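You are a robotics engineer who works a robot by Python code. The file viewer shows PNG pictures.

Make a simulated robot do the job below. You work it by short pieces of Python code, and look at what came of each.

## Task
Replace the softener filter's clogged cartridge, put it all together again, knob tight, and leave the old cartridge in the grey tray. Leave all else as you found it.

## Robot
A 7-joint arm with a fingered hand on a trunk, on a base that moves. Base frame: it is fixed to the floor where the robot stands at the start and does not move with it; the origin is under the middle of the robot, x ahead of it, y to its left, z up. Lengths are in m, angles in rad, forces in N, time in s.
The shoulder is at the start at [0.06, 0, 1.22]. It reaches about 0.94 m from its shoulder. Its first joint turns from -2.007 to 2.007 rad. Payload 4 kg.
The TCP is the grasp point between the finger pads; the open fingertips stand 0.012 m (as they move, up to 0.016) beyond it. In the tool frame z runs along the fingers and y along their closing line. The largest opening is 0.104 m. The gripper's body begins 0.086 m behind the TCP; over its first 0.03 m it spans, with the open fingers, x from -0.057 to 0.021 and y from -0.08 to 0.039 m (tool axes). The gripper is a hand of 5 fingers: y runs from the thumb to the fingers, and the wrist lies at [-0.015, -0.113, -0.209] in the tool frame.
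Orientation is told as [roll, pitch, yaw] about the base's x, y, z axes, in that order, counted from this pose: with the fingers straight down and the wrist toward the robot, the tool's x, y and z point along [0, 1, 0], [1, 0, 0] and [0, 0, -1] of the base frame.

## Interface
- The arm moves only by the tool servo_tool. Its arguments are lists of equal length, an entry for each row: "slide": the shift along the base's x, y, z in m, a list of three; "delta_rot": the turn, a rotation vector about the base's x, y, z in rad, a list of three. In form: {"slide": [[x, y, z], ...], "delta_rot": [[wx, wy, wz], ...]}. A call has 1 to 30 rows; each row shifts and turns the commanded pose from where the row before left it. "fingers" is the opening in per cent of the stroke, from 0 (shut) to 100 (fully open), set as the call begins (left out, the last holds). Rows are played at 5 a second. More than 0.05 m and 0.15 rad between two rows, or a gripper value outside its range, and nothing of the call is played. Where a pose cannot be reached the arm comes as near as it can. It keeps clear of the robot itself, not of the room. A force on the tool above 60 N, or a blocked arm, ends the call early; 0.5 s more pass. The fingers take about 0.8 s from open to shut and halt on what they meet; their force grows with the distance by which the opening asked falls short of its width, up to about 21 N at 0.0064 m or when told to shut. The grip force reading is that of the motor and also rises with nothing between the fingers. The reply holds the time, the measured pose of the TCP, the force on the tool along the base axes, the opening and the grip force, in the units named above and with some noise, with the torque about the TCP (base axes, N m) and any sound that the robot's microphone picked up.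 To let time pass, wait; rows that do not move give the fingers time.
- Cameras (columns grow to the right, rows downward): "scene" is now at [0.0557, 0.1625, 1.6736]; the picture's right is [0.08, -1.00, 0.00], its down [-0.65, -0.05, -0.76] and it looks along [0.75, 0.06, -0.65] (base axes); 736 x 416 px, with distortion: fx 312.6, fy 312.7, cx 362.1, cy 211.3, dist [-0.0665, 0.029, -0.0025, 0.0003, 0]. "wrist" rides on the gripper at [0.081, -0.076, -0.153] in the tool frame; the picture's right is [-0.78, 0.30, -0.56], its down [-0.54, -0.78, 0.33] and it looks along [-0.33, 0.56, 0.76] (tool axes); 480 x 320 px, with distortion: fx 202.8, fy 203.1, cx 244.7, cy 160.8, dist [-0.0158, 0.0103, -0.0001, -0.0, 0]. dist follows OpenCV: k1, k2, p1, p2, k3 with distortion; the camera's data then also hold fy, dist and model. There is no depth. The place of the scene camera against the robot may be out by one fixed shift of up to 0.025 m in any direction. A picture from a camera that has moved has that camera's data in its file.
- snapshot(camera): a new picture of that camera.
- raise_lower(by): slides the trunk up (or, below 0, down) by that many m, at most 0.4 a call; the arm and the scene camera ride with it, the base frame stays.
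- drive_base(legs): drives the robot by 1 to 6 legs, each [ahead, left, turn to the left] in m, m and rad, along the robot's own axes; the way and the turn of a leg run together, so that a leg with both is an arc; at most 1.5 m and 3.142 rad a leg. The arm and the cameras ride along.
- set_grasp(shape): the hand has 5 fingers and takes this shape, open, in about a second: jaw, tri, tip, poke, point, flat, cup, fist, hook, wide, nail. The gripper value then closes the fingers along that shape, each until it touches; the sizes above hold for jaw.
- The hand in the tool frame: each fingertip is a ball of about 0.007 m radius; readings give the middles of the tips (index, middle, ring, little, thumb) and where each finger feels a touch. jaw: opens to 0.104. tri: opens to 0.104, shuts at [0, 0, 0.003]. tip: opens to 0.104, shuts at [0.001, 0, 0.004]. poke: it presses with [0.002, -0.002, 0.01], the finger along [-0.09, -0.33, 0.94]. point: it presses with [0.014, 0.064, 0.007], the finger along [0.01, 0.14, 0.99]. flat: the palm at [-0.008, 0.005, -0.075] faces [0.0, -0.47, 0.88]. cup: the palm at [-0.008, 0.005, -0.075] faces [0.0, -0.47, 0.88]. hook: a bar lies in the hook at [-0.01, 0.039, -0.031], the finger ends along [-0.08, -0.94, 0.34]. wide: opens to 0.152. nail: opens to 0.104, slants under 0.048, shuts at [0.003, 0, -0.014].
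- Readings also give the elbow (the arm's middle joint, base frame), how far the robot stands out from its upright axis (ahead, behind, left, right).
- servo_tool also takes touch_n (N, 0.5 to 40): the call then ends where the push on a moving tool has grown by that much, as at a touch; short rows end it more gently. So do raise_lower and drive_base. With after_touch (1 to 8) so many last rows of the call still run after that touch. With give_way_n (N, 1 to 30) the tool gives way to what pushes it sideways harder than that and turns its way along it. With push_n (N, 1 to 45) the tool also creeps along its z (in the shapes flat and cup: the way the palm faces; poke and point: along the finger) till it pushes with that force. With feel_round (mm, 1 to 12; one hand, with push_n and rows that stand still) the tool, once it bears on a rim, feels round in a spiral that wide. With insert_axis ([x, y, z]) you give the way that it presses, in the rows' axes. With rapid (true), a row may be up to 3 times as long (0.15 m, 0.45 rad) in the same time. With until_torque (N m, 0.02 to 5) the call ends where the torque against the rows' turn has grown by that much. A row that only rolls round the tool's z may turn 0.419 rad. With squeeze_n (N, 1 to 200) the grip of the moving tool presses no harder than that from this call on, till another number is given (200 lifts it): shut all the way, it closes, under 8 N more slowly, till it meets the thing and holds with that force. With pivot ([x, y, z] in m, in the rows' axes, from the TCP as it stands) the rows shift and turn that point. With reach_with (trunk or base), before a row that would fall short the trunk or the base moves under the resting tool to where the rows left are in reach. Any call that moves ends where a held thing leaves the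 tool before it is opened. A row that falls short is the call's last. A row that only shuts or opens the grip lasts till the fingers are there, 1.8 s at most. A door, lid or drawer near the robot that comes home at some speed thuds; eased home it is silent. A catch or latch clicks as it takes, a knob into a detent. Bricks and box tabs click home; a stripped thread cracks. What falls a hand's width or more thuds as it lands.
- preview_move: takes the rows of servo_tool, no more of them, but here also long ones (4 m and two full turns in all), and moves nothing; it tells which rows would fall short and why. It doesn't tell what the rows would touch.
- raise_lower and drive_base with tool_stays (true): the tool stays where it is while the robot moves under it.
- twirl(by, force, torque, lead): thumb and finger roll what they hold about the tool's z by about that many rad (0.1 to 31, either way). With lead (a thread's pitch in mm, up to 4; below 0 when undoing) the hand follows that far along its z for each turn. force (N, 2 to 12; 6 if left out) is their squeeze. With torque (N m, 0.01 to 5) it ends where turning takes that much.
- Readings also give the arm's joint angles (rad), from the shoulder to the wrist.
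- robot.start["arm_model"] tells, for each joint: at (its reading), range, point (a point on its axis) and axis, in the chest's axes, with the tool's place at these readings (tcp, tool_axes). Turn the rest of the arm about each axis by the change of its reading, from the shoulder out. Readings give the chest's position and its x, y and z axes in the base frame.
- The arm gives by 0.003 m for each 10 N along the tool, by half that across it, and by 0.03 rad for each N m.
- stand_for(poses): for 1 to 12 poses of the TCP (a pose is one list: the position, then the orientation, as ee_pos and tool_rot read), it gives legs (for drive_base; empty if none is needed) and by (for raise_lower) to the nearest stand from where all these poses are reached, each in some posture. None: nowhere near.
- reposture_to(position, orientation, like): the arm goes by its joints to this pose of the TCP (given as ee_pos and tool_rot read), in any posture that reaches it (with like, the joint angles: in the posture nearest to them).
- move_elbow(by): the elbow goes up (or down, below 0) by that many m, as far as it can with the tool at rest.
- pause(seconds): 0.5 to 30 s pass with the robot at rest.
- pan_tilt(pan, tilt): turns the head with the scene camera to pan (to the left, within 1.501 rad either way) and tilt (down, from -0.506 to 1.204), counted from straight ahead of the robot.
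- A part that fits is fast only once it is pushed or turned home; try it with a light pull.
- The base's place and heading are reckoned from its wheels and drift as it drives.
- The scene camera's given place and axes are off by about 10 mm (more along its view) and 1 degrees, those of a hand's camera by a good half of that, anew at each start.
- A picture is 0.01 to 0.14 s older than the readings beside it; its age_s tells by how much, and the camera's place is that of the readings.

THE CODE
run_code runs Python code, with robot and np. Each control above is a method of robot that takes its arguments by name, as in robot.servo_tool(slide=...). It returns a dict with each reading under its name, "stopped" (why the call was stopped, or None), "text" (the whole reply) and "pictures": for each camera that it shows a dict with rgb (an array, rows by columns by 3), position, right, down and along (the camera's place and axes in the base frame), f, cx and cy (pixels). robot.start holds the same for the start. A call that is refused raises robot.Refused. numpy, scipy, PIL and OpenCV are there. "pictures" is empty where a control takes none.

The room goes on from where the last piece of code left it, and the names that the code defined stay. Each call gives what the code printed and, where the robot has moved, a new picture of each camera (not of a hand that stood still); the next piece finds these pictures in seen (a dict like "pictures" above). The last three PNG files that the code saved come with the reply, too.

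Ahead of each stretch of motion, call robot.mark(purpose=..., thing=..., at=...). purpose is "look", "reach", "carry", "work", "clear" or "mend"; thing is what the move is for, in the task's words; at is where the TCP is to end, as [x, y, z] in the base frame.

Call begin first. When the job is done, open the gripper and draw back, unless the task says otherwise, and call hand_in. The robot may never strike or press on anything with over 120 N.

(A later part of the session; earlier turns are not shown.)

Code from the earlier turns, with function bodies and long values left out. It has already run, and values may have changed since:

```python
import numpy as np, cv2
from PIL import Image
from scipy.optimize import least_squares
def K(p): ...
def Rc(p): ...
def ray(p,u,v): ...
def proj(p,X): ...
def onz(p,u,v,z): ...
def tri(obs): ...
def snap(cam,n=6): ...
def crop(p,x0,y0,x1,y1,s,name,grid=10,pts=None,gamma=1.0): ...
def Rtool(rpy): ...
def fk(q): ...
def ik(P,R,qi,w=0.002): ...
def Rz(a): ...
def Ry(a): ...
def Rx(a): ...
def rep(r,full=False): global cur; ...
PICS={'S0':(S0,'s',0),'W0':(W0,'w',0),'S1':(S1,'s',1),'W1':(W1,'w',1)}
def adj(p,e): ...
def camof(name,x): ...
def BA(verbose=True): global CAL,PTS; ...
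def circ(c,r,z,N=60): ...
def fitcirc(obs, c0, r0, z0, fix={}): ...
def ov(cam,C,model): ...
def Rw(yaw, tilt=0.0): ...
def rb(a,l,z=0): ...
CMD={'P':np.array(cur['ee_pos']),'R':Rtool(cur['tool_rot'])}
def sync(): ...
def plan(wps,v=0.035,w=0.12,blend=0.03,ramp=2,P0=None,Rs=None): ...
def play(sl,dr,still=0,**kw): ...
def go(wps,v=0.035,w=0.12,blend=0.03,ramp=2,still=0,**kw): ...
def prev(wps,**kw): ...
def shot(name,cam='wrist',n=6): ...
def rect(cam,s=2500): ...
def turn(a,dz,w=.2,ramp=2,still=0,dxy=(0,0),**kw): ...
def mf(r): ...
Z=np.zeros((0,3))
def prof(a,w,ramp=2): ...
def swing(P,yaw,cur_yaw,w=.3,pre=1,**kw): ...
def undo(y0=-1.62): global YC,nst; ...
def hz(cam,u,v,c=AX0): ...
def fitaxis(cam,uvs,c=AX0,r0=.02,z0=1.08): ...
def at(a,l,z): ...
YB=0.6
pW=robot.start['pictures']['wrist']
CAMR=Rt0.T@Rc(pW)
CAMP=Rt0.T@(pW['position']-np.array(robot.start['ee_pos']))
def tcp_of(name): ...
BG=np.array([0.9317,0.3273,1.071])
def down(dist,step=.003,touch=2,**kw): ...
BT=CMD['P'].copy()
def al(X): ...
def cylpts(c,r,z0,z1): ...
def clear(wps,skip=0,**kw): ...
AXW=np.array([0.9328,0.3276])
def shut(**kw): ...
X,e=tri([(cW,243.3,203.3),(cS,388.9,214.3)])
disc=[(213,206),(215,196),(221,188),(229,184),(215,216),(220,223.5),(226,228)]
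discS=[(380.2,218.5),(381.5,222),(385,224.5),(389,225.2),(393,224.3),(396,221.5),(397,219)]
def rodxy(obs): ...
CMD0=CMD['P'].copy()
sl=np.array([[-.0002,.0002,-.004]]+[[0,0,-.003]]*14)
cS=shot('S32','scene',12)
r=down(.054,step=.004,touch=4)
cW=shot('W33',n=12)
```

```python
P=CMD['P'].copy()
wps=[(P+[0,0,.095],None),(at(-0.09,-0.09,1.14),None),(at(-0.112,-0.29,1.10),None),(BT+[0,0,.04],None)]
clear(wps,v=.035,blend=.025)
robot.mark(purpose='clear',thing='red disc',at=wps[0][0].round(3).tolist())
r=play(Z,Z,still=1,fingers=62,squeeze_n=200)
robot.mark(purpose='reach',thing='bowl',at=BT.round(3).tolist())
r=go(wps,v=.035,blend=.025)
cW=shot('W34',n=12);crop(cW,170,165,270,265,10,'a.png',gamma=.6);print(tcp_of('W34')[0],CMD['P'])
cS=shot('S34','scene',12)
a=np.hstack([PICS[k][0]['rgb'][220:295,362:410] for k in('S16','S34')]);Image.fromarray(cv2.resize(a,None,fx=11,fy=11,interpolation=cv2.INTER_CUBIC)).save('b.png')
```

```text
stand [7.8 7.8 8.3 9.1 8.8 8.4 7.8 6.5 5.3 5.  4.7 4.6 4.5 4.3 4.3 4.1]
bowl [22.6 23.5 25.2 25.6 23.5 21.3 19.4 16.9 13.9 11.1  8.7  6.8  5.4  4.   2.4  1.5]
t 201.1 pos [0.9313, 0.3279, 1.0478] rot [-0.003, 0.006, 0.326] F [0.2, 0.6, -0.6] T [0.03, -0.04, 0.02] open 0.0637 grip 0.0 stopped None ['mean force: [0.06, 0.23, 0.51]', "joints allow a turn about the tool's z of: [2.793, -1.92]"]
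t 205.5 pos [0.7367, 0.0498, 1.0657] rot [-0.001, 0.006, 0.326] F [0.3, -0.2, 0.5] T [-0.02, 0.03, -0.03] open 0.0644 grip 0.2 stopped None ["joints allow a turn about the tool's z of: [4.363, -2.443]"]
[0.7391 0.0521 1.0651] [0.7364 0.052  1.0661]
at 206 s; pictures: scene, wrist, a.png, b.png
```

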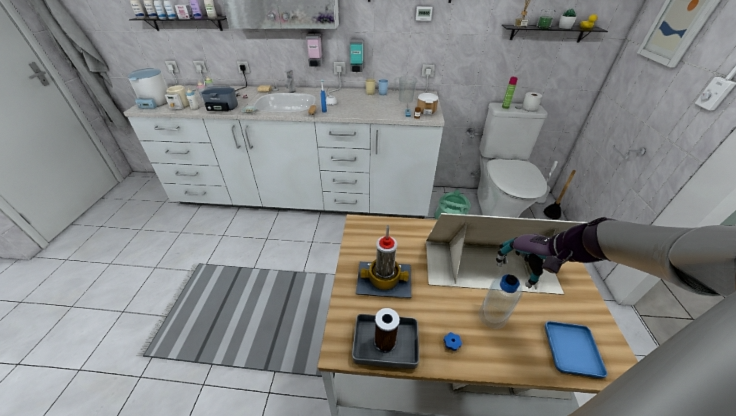

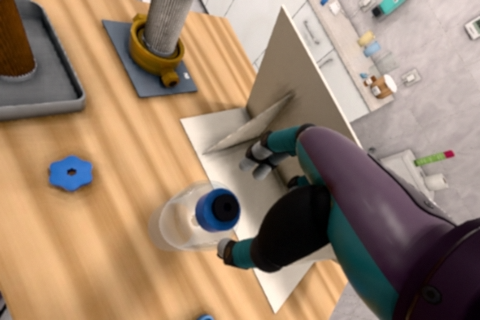

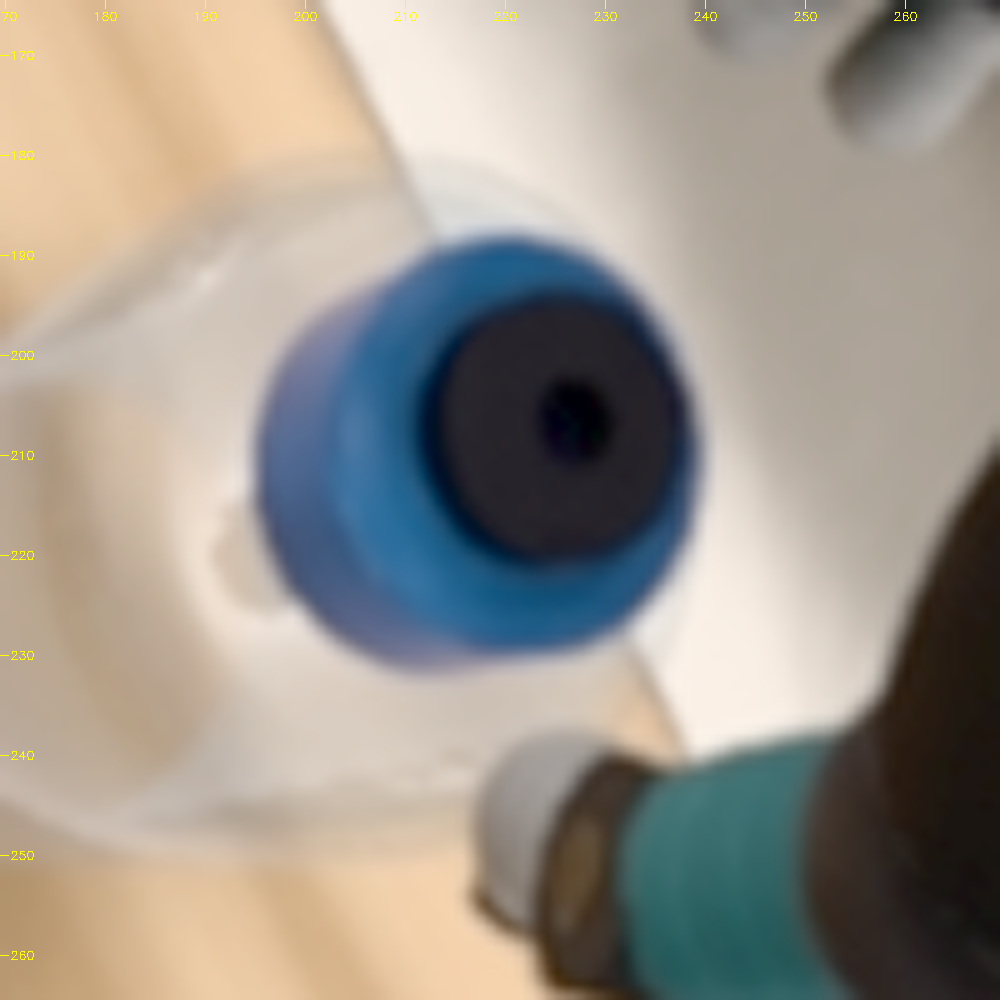

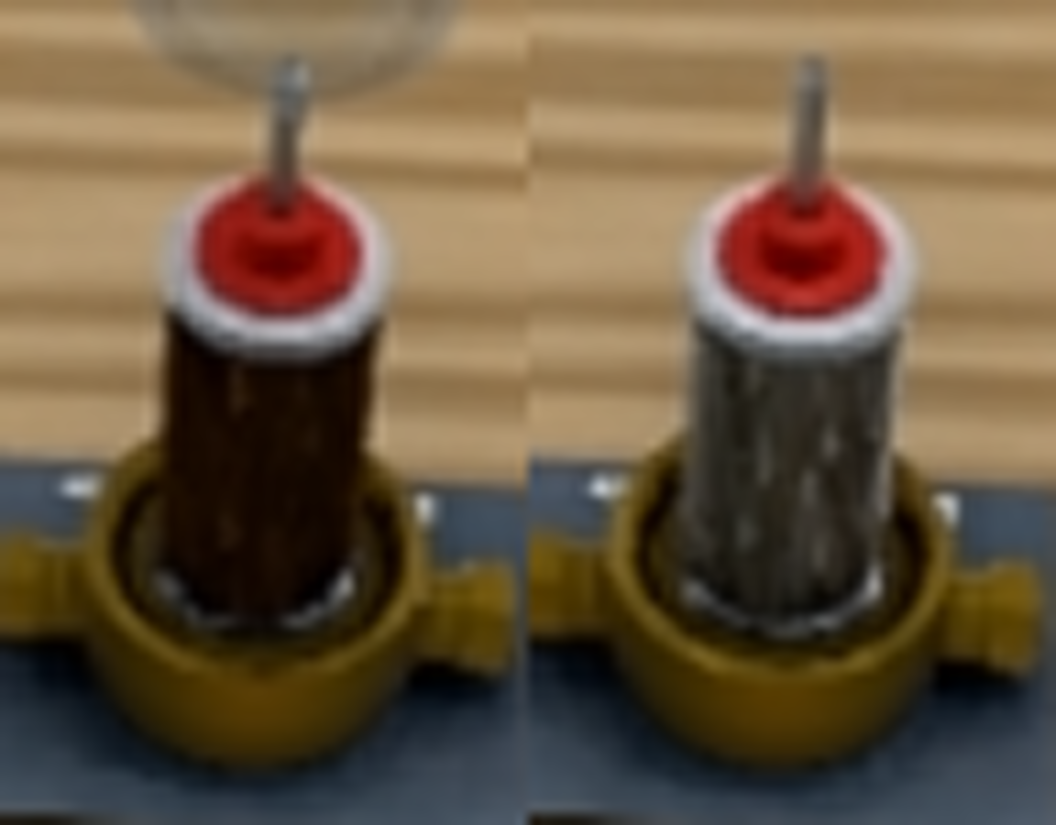

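```python
cW=camof('W34',CAL)
nt=[(203,209),(205,199),(211,191),(220,188),(229,190.7),(236,198.5),(239.7,210),(237.5,220.5),(231,227.5),(222,230),(212.5,227),(205.5,219)]
x,e=fitcirc([(cW,np.array(nt))],BT[:2],.021,1.031,fix={3:1.031});print(x,e,BT)
BG2=np.array([x[0],x[1]+.0003,1.0258])
if np.linalg.norm(BG2-BT)>.004: BG2=BT.copy()
r=go([(BG2+[0,0,.02],None),(BG2,None)],v=.018,ramp=1)
r=shut(squeeze_n=200);print(r['fingertips'])
cW=shot('W35',n=12);print(tcp_of('W35')[0],CMD['P'])
a=np.hstack([PICS[k][0]['rgb'][170:255,145:270] for k in('W17','W35')]);Image.fromarray(cv2.resize(a,None,fx=6,fy=6,interpolation=cv2.INTER_CUBIC)).save('b.png')
```

```text
[0.7346 0.0546 0.0208 1.031 ] 0.18480865456373702 [0.7364 0.052  1.0261]
t 206.8 pos [0.7334, 0.0558, 1.0264] rot [0.002, 0.003, 0.324] F [-0.4, -1.0, 0.7] T [-0.01, -0.01, -0.01] open 0.0644 grip 0.0 stopped None ["joints allow a turn about the tool's z of: [1.047, -2.618]"]
t 208.8 pos [0.7339, 0.0559, 1.0258] rot [0.0, 0.001, 0.324] F [-0.6, 0.9, -0.5] T [0.01, -0.02, 0.01] open 0.0359 grip 14.8 stopped None ['mean force: [0.03, -0.11, 0.01]', 'touch: [[0.0055, 0.02, 0.0037], [-0.0072, 0.0223, 0.0036], -, -, [-0.0025, -0.021, 0.0032]]', "joints allow a turn about the tool's z of: [1.047, -2.618]"]
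[[0.0092, 0.0235, 0.0045], [-0.0091, 0.0258, 0.004], [-0.0252, -0.0065, -0.0604], [-0.0352, -0.0076, -0.0675], [0.0002, -0.0257, 0.0027]]
[0.7366 0.0563 1.026 ] [0.7346 0.0549 1.0258]
at 209 s; pictures: scene, wrist, b.png
```

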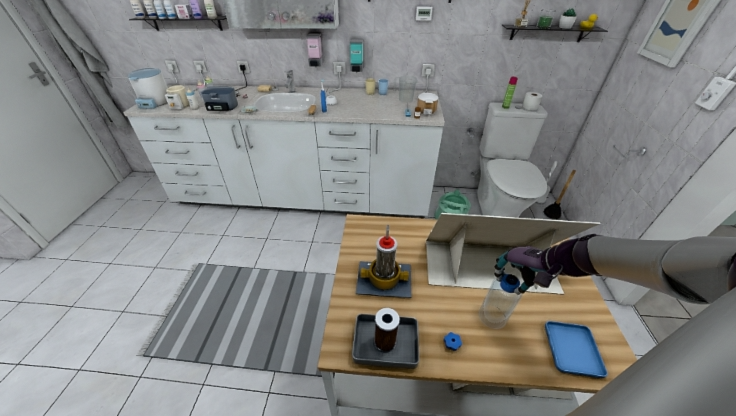

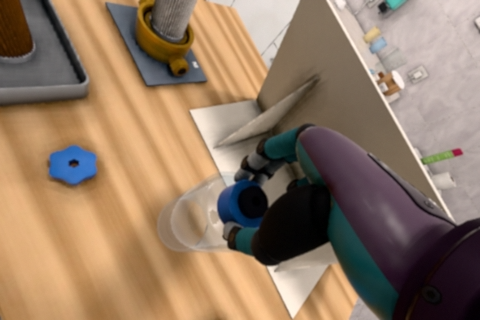

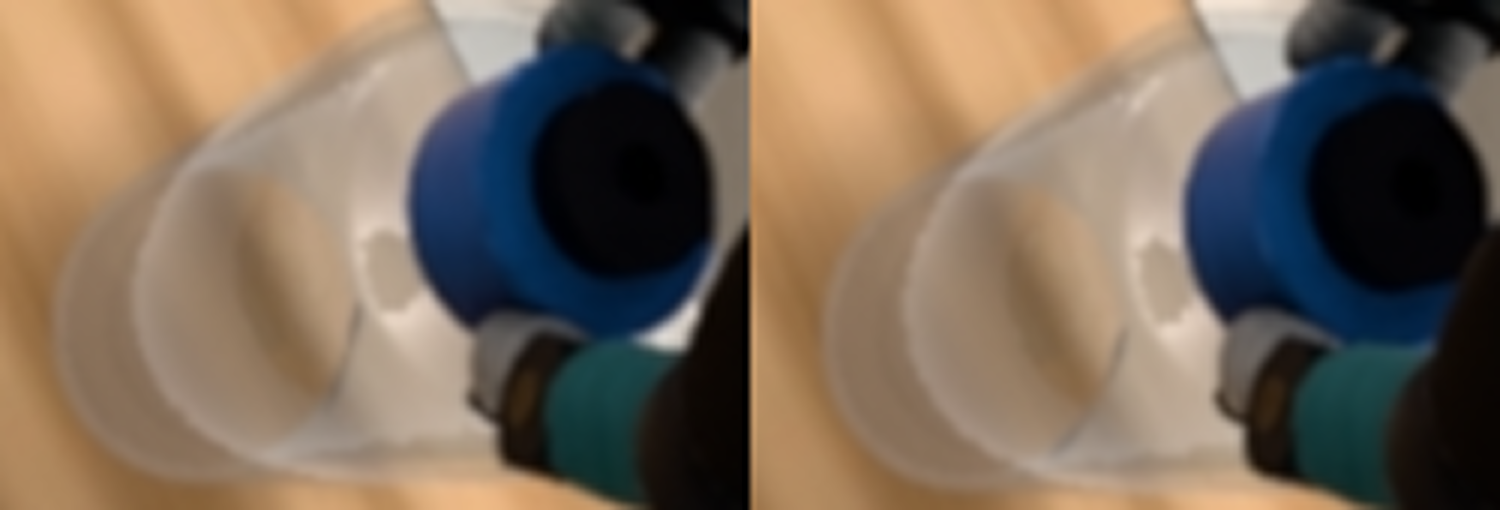

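```python
robot.mark(purpose='carry',thing='bowl',at=BG.round(3).tolist())
offb=CMD['R']@np.array([0.004,0,0])
HB=np.r_[BG[:2],1.285]+offb
r=go([(BG2+[0,0,.02],None)],v=.007,ramp=1)
print(r['grip_force'],r['fingertips'])
wps=[(BG2+[0,0,.10],None),(at(-0.11,-0.27,1.21),None),(at(-0.09,-0.10,1.29),None),(HB+[0,0,.003],None)]
if r['grip_force']>10 and r['opening']>.028: r=go(wps,v=.028,ramp=3)
cW=shot('W36',n=16);print(tcp_of('W36')[0],CMD['P'])
a=np.hstack([PICS[k][0]['rgb'][170:265,125:270] for k in('W16','W36')]);Image.fromarray(cv2.resize(a,None,fx=5.5,fy=5.5,interpolation=cv2.INTER_CUBIC)).save('a.png')
cS=shot('S36','scene',16)
a=np.hstack([PICS[k][0]['rgb'][150:260,362:415] for k in('S16','S36')]);Image.fromarray(cv2.resize(a,None,fx=9,fy=9,interpolation=cv2.INTER_CUBIC)).save('b.png')
```

```text
t 210.1 pos [0.7361, 0.0547, 1.0473] rot [0.0, 0.003, 0.324] F [-0.1, 0.2, -2.0] T [0.0, 0.03, -0.01] open 0.0343 grip 20.9 stopped None ['touch: [[0.0065, 0.0191, 0.0044], [-0.0068, 0.021, 0.004], -, -, [-0.0018, -0.0218, 0.0036]]', "joints allow a turn about the tool's z of: [4.363, -2.443]"]
20.9 [[0.0092, 0.0235, 0.0045], [-0.0091, 0.0258, 0.004], [-0.0252, -0.0046, -0.0659], [-0.037, -0.005, -0.0705], [0.0002, -0.0257, 0.0027]]
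t 215.7 pos [0.9293, 0.3309, 1.288] rot [0.0, 0.003, 0.324] F [0.1, 0.1, -3.0] T [0.03, 0.02, -0.01] open 0.0331 grip 21.1 stopped None ['touch: [[0.0062, 0.0193, 0.0037], [-0.0076, 0.0209, 0.0036], -, -, [-0.0025, -0.0206, 0.0032]]', "joints allow a turn about the tool's z of: [2.094, -1.222]"]
[0.9318 0.331  1.2881] [0.9305 0.3311 1.288 ]
at 216 s; pictures: scene, wrist, a.png, b.png
```

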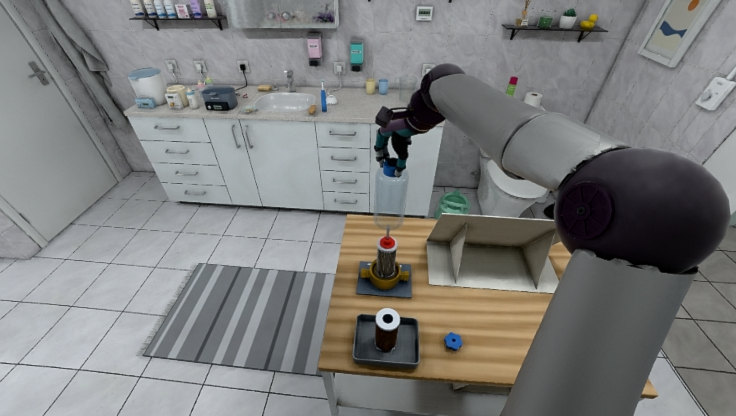

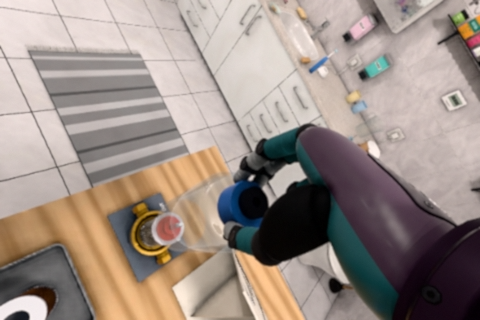

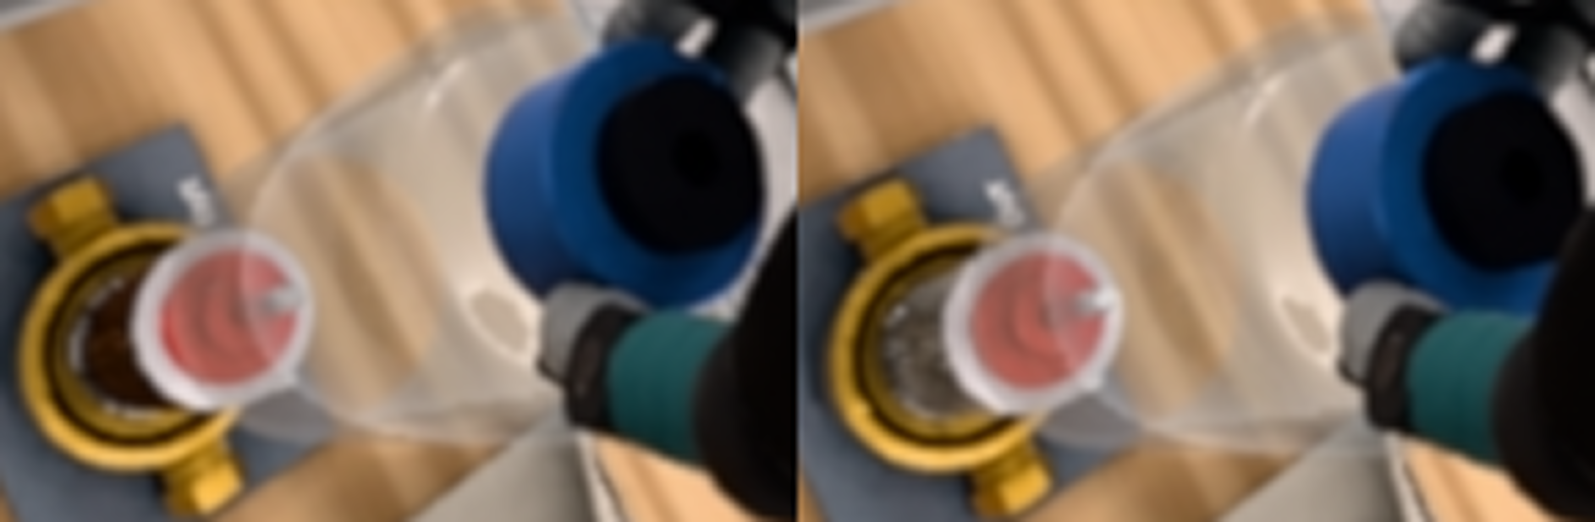

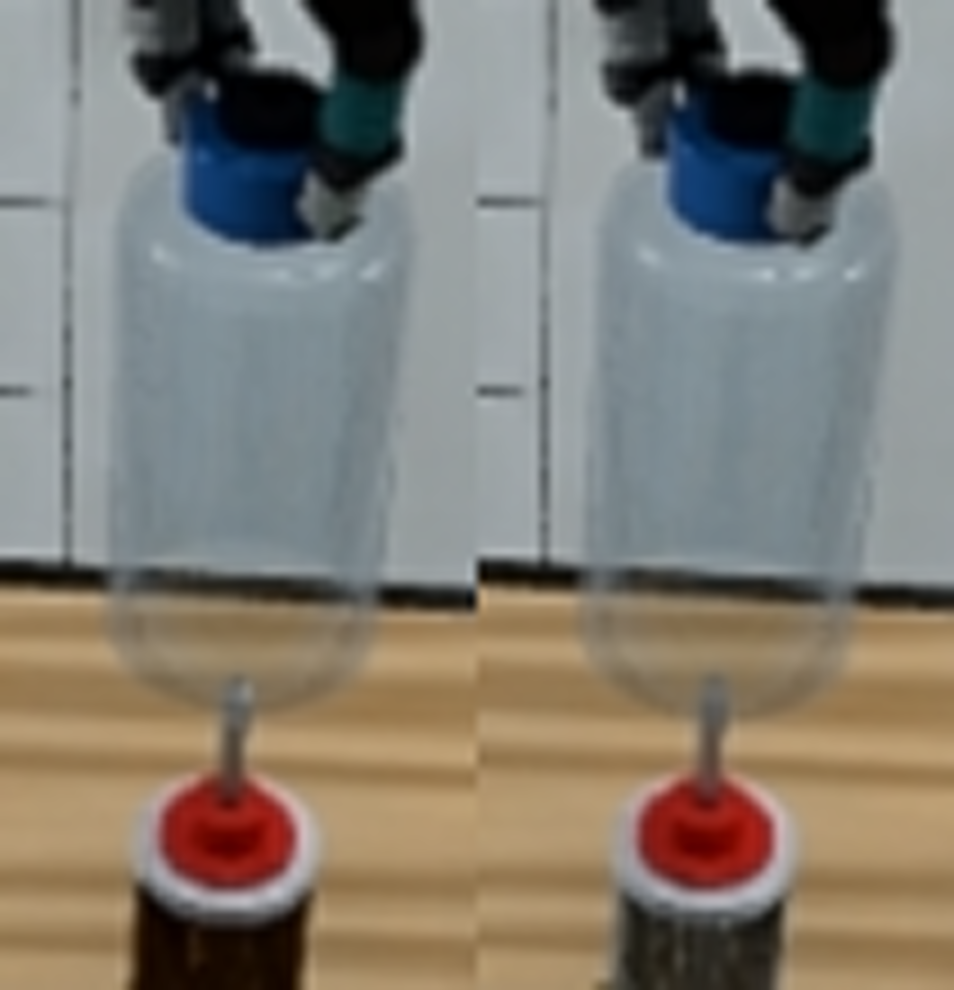

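```python
def toolcam():
    q=dict(pW);q['position']=CAMP.copy();q['right'],q['down'],q['along']=CAMR.T;return adj(q,CAL[6:12])
TCAM=toolcam()
def masks(name):
    a=PICS[name][0]['rgb'].astype(float)[170:235,205:275];a=cv2.resize(a,None,fx=8,fy=8,interpolation=cv2.INTER_CUBIC);return a
def shift(n1,n2,box):
    x0,y0,x1,y1=box
    A=cv2.resize(PICS[n1][0]['rgb'].astype(np.float32),None,fx=8,fy=8,interpolation=cv2.INTER_CUBIC);B=cv2.resize(PICS[n2][0]['rgb'].astype(np.float32),None,fx=8,fy=8,interpolation=cv2.INTER_CUBIC)
    T=A[y0*8:y1*8,x0*8:x1*8];S=B[(y0-8)*8:(y1+8)*8,(x0-8)*8:(x1+8)*8]
    m=cv2.matchTemplate(S,T,cv2.TM_CCOEFF_NORMED);_,v,_,l=cv2.minMaxLoc(m);return np.array(l)/8-8,round(v,3)
print('washer edge',shift('W16','W36',(229,184,246,216)),'neck edge',shift('W16','W36',(210,188,222,216)),'hole',shift('W16','W36',(244,191,258,206)))
print('W14->W16 washer',shift('W14','W16',(229,184,244,216)),'neck',shift('W14','W16',(210,188,222,216)))
h0=onz(TCAM,251.3,198.3,-.0125);d=shift('W16','W36',(229,184,246,216))[0];h1=onz(TCAM,251.3+d[0],198.3+d[1],-.0125);print(h0,h1,h1-h0)
d=shift('W14','W16',(229,184,244,216))[0];print(onz(TCAM,251.3-d[0],198.3-d[1],-.0125))
a=np.hstack([PICS[k][0]['rgb'][172:232,208:272] for k in('W16','W36')]);a=(255*(a/255.)**.55).astype(np.uint8);Image.fromarray(cv2.resize(a,None,fx=12,fy=12,interpolation=cv2.INTER_CUBIC)).save('a.png')
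```

```text
washer edge (array([5.25 , 2.875]), 0.997) neck edge (array([4.5  , 2.375]), 0.995) hole (array([5.125, 3.25 ]), 0.947)
W14->W16 washer (array([-1.  ,  0.25]), 0.996) neck (array([-0.75 , -0.875]), 0.94)
[ 0.0018 -0.0012 -0.0125] [-0.0039 -0.001  -0.0125] [-0.0058  0.0003  0.    ]
[ 0.001  -0.0005 -0.0125]
at 216 s; pictures: a.png
```

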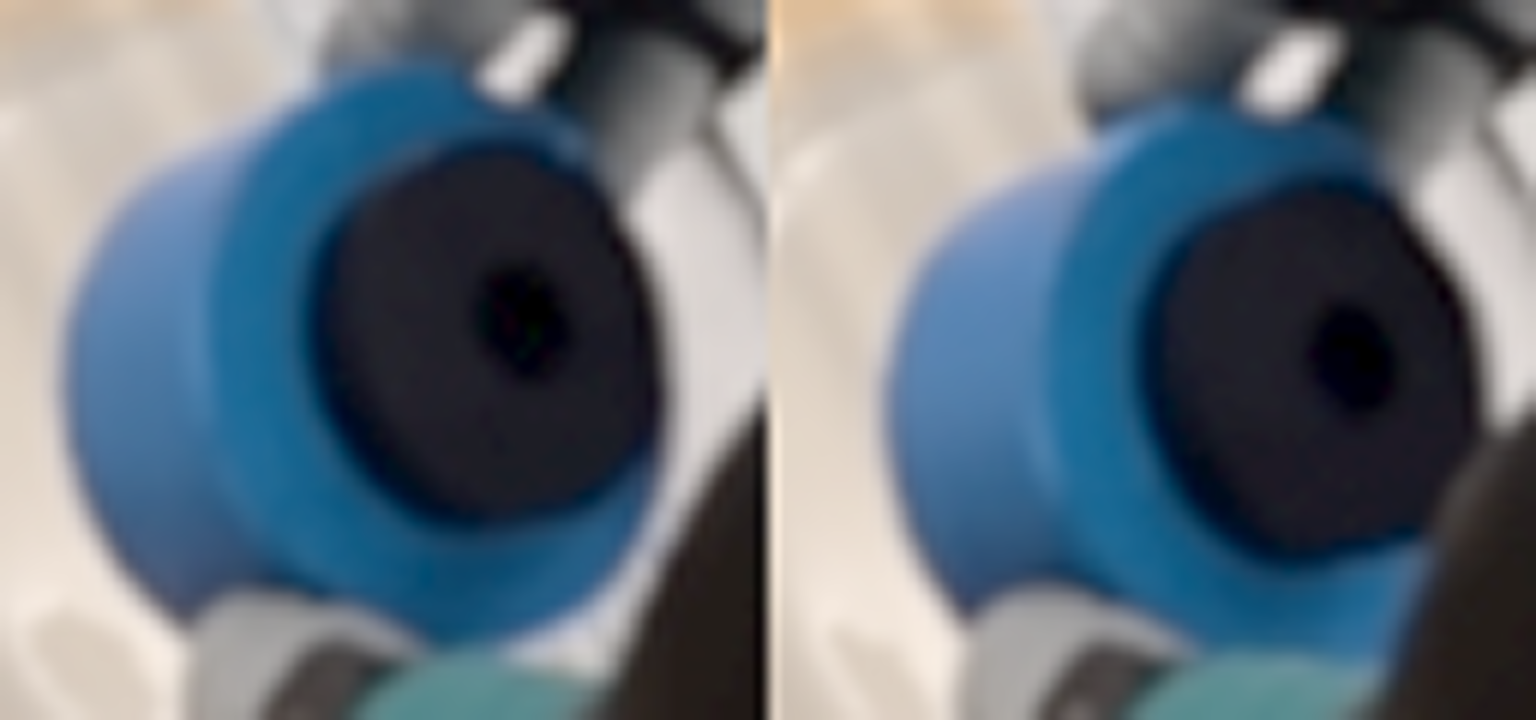

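```python
PB=np.array([0.9305,0.3323,1.128])
r=go([(np.r_[PB[:2],1.25],None),(PB,None)],v=.02,ramp=3)
cW=shot('W37',n=16);print(tcp_of('W37')[0],CMD['P']);crop(cW,135,165,275,265,8,'a.png',gamma=.8)
cS=shot('S37','scene',16);crop(cS,362,200,412,295,11,'b.png',gamma=.8,grid=5)
```

```text
t 218.4 pos [0.9303, 0.3305, 1.129] rot [0.0, 0.003, 0.324] F [-0.3, -0.2, -1.9] T [0.0, 0.05, 0.03] open 0.0331 grip 20.7 stopped None ['touch: [[0.0074, 0.0183, 0.0045], [-0.0081, 0.0206, 0.0039], -, -, [-0.0019, -0.0215, 0.003]]', "joints allow a turn about the tool's z of: [2.618, -1.745]"]
[0.9315 0.3309 1.1289] [0.9305 0.3323 1.128 ]
at 218 s; pictures: scene, wrist, a.png, b.png
```

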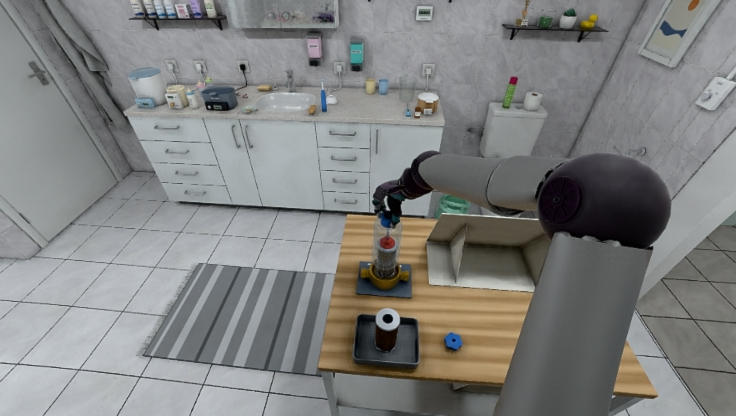

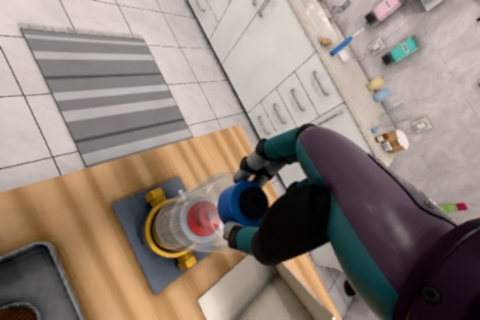

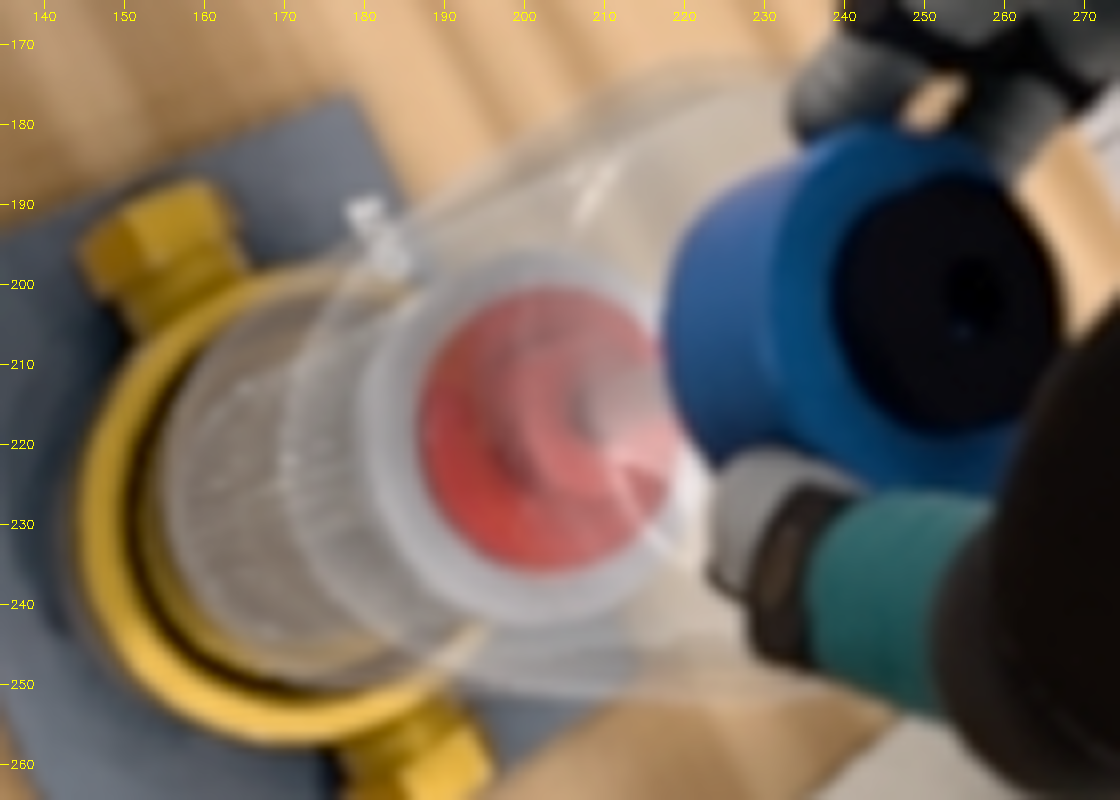

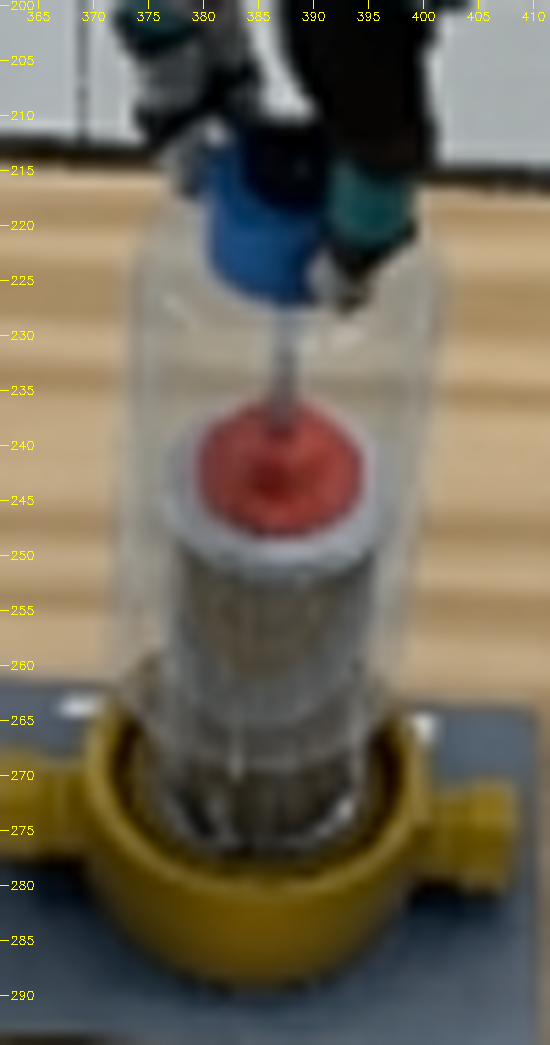

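```python
d37=[(186.7,218),(188.5,209),(195,202.5),(203,200),(211,202),(216,206.5),(188.5,227),(194,233.5),(202,236),(210,234.3),(216,229)]
d13=[(183.8,217),(185.5,208),(191,202.3),(185.5,226),(191,232.3),(199,235.5)]
d33=[(213,205),(215,195.5),(221,187.8),(228.5,184),(215,215),(220,223),(226,228)]
for nm,pts,zt in(('W37',d37,1.129-1.0345),('W13',d13,1.1205-1.0345),('W33',d33,1.0484-1.0345)):
    print(nm,fitcirc([(TCAM,np.array(pts))],[0,0],.022,zt,fix={3:zt}),fitcirc([(TCAM,np.array(pts))],[0,0],.022,zt,fix={2:.0218}))
print('rod tip W13',onz(TCAM,229.7,208.5,1.1205-1.098),'W14',onz(TCAM,262.6,194.7,1.0717-1.098),'W32',onz(TCAM,247.3,201.7,1.094-1.098))
d=shift('W16','W37',(229,184,246,216))[0];print('hole now',d,onz(TCAM,251.3+d[0],198.3+d[1],-.0125))
print('hub hole W33',onz(TCAM,243.3,203.3,-.001))
```

```text
W37 (array([-0.0023, -0.0018,  0.022 ,  0.0945]), np.float64(0.1643275220699593)) (array([-0.0016, -0.0024,  0.0218,  0.0925]), np.float64(0.16437321111146305))
W13 (array([ 0.0041, -0.0049,  0.0212,  0.086 ]), np.float64(0.18523442778761057)) (array([ 0.0022, -0.0032,  0.0218,  0.0916]), np.float64(0.18650842294143397))
W33 (array([ 0.0021, -0.0037,  0.0213,  0.0139]), np.float64(0.14609481331036034)) (array([ 0.0003, -0.0021,  0.0218,  0.0176]), np.float64(0.1460952369294096))
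rod tip W13 [ 0.0014 -0.0042  0.0225] W14 [ 0.0008 -0.0006 -0.0263] W32 [-0.0002 -0.0016 -0.004 ]
hole now [5.375 2.875] [-0.0041 -0.0009 -0.0125]
hub hole W33 [ 0.0015 -0.0034 -0.001 ]
at 218 s; pictures: none, as the robot has not moved
```

```python
def down2(dxy,z,step=.003,touch=3,**kw):
    P=CMD['P'].copy();R=CMD['R'].copy();N=int(np.ceil(abs(P[2]-z)/step))
    sl=np.tile([0,0,(z-P[2])/N],(N,1));sl[0,:2]=dxy;r=play(sl,np.zeros_like(sl),touch_n=touch,**kw)
    if r['stopped']: CMD['P'][:2]=P[:2]+dxy;CMD['R']=R
    return r
r=down2(np.array([-.0007,.0009]),1.088)
cW=shot('W38',n=16);print(tcp_of('W38')[0],CMD['P'])
a=np.hstack([PICS[k][0]['rgb'][172:232,208:272] for k in('W37','W38')]);a=(255*(a/255.)**.55).astype(np.uint8);Image.fromarray(cv2.resize(a,None,fx=12,fy=12,interpolation=cv2.INTER_CUBIC)).save('a.png')
print(shift('W37','W38',(234,187,250,219)),shift('W37','W38',(214,190,226,218)))
```

```text
t 221.8 pos [0.9297, 0.3334, 1.0877] rot [0.0, 0.004, 0.328] F [1.1, 0.2, -1.7] T [0.03, -0.03, 0.04] open 0.033 grip 21.3 stopped None ['touch: [[0.0057, 0.0172, 0.0025], [-0.0079, 0.0209, 0.0046], -, -, [-0.0019, -0.0207, 0.0027]]', "joints allow a turn about the tool's z of: [2.793, -1.92]"]
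[0.9318 0.3323 1.0885] [0.9298 0.3332 1.088 ]
(array([1.25, 1.25]), 0.998) (array([1.25, 1.  ]), 0.922)
at 222 s; pictures: scene, wrist, a.png
```

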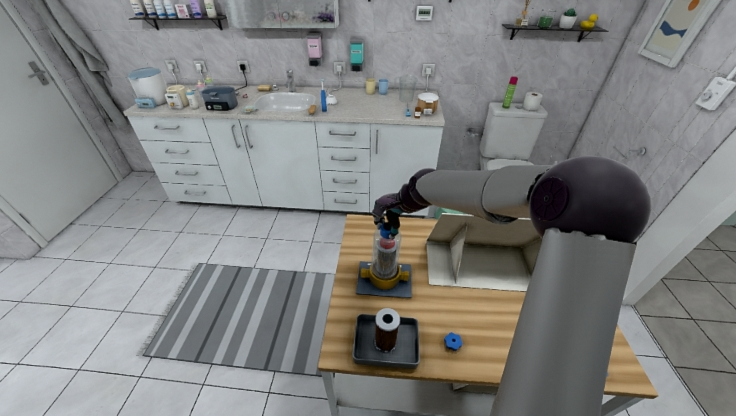

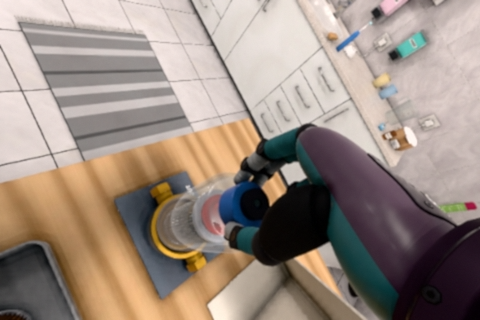

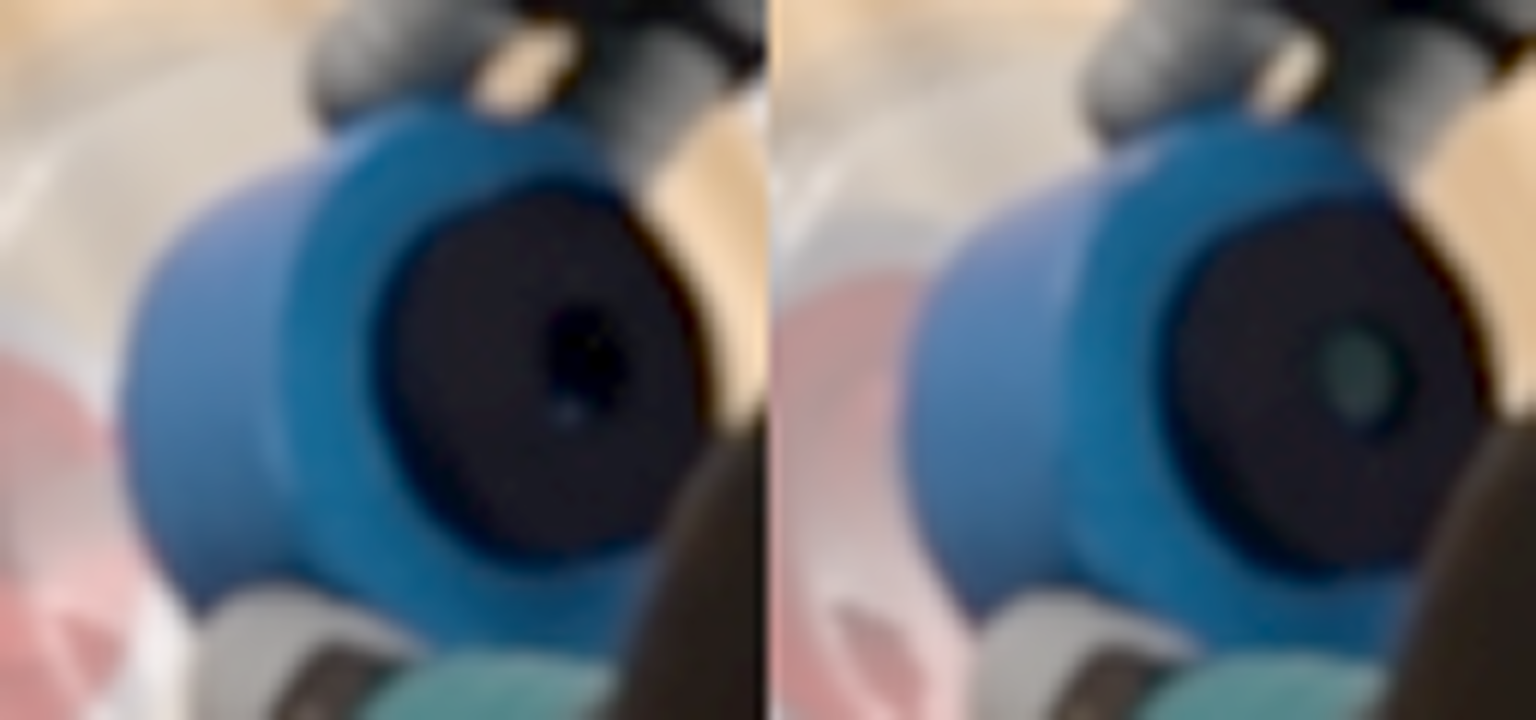

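```python
r=down2(np.array([.0008,-.0008]),1.061,step=.003,touch=8)
cW=shot('W39',n=16);print(tcp_of('W39')[0],CMD['P'])
a=np.hstack([PICS[k][0]['rgb'][165:265,140:280] for k in('W14','W39')]);a=(255*(a/255.)**.7).astype(np.uint8);Image.fromarray(cv2.resize(a,None,fx=5.5,fy=5.5,interpolation=cv2.INTER_CUBIC)).save('a.png')
```

```text
t 223.7 pos [0.9317, 0.3325, 1.0775] rot [0.002, 0.006, 0.328] F [0.2, 0.0, 1.7] T [-0.01, 0.01, 0.02] open 0.0333 grip 21.5 stopped stopped in row 7: the force on the tool changed by as much as was asked; the commanded pose now lies on the row's line, as far along as the tool got ['touch: [[0.0063, 0.0179, 0.003], [-0.008, 0.0215, 0.0017], -, -, [-0.0015, -0.0216, 0.0039]]', "joints allow a turn about the tool's z of: [2.793, -1.92]", "stopped in row 7: the force on the tool changed by as much as was asked; the commanded pose now lies on the row's line, as far along as the tool got"]
[0.9322 0.332  1.0795] [0.9306 0.3324 1.0775]
at 224 s; pictures: scene, wrist, a.png
```

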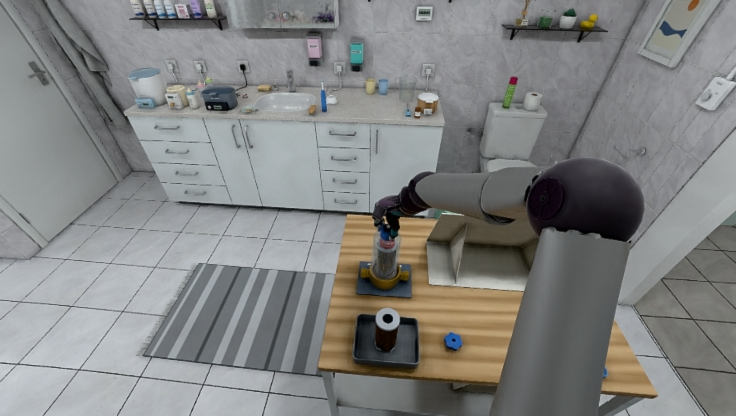

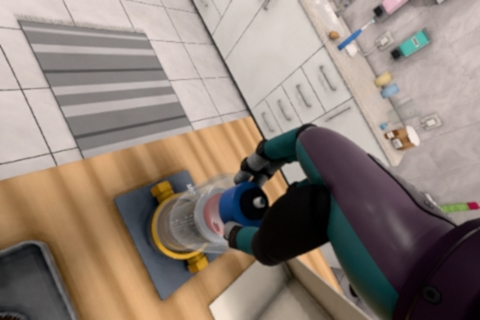

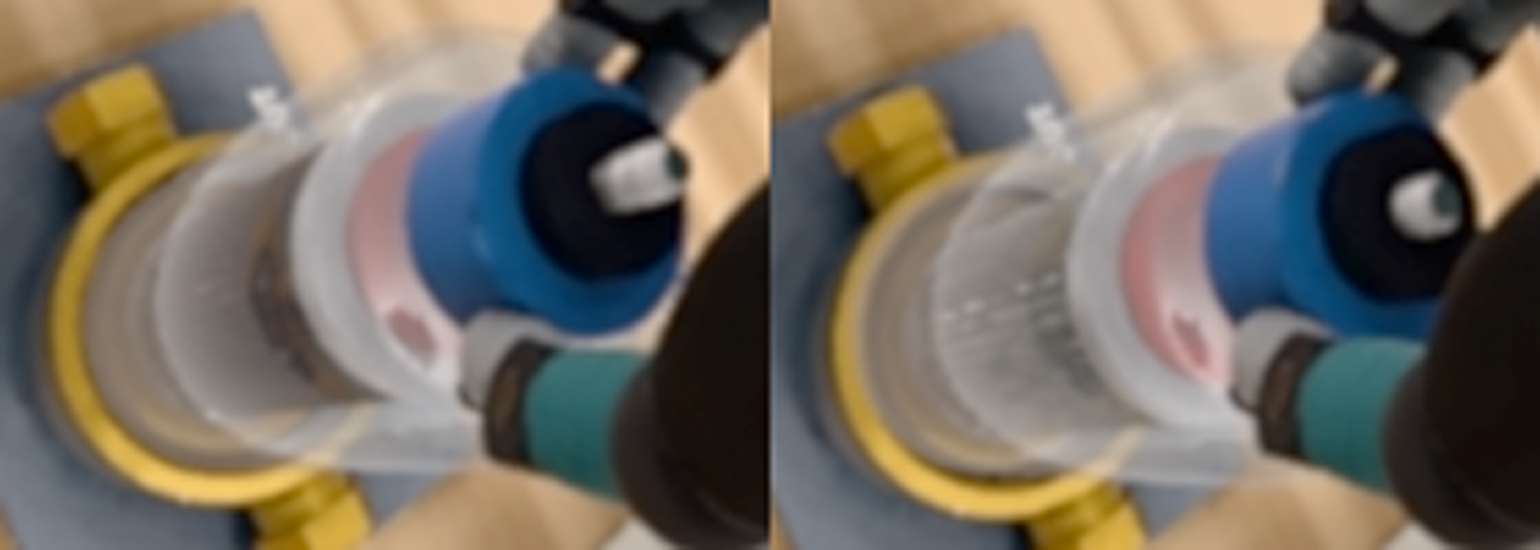

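```python
cW=camof('W39',CAL);crop(cW,142,180,222,268,12,'a.png',gamma=.9,grid=5)
crop(camof('W14',CAL),142,180,222,268,12,'c.png',gamma=.9,grid=5)
cS=shot('S39','scene',24)
a=np.hstack([PICS[k][0]['rgb'][235:295,362:410] for k in('S13','S39')]);Image.fromarray(cv2.resize(a,None,fx=14,fy=14,interpolation=cv2.INTER_CUBIC)).save('b.png')
```

```text
at 224 s; pictures: a.png, c.png, b.png
```

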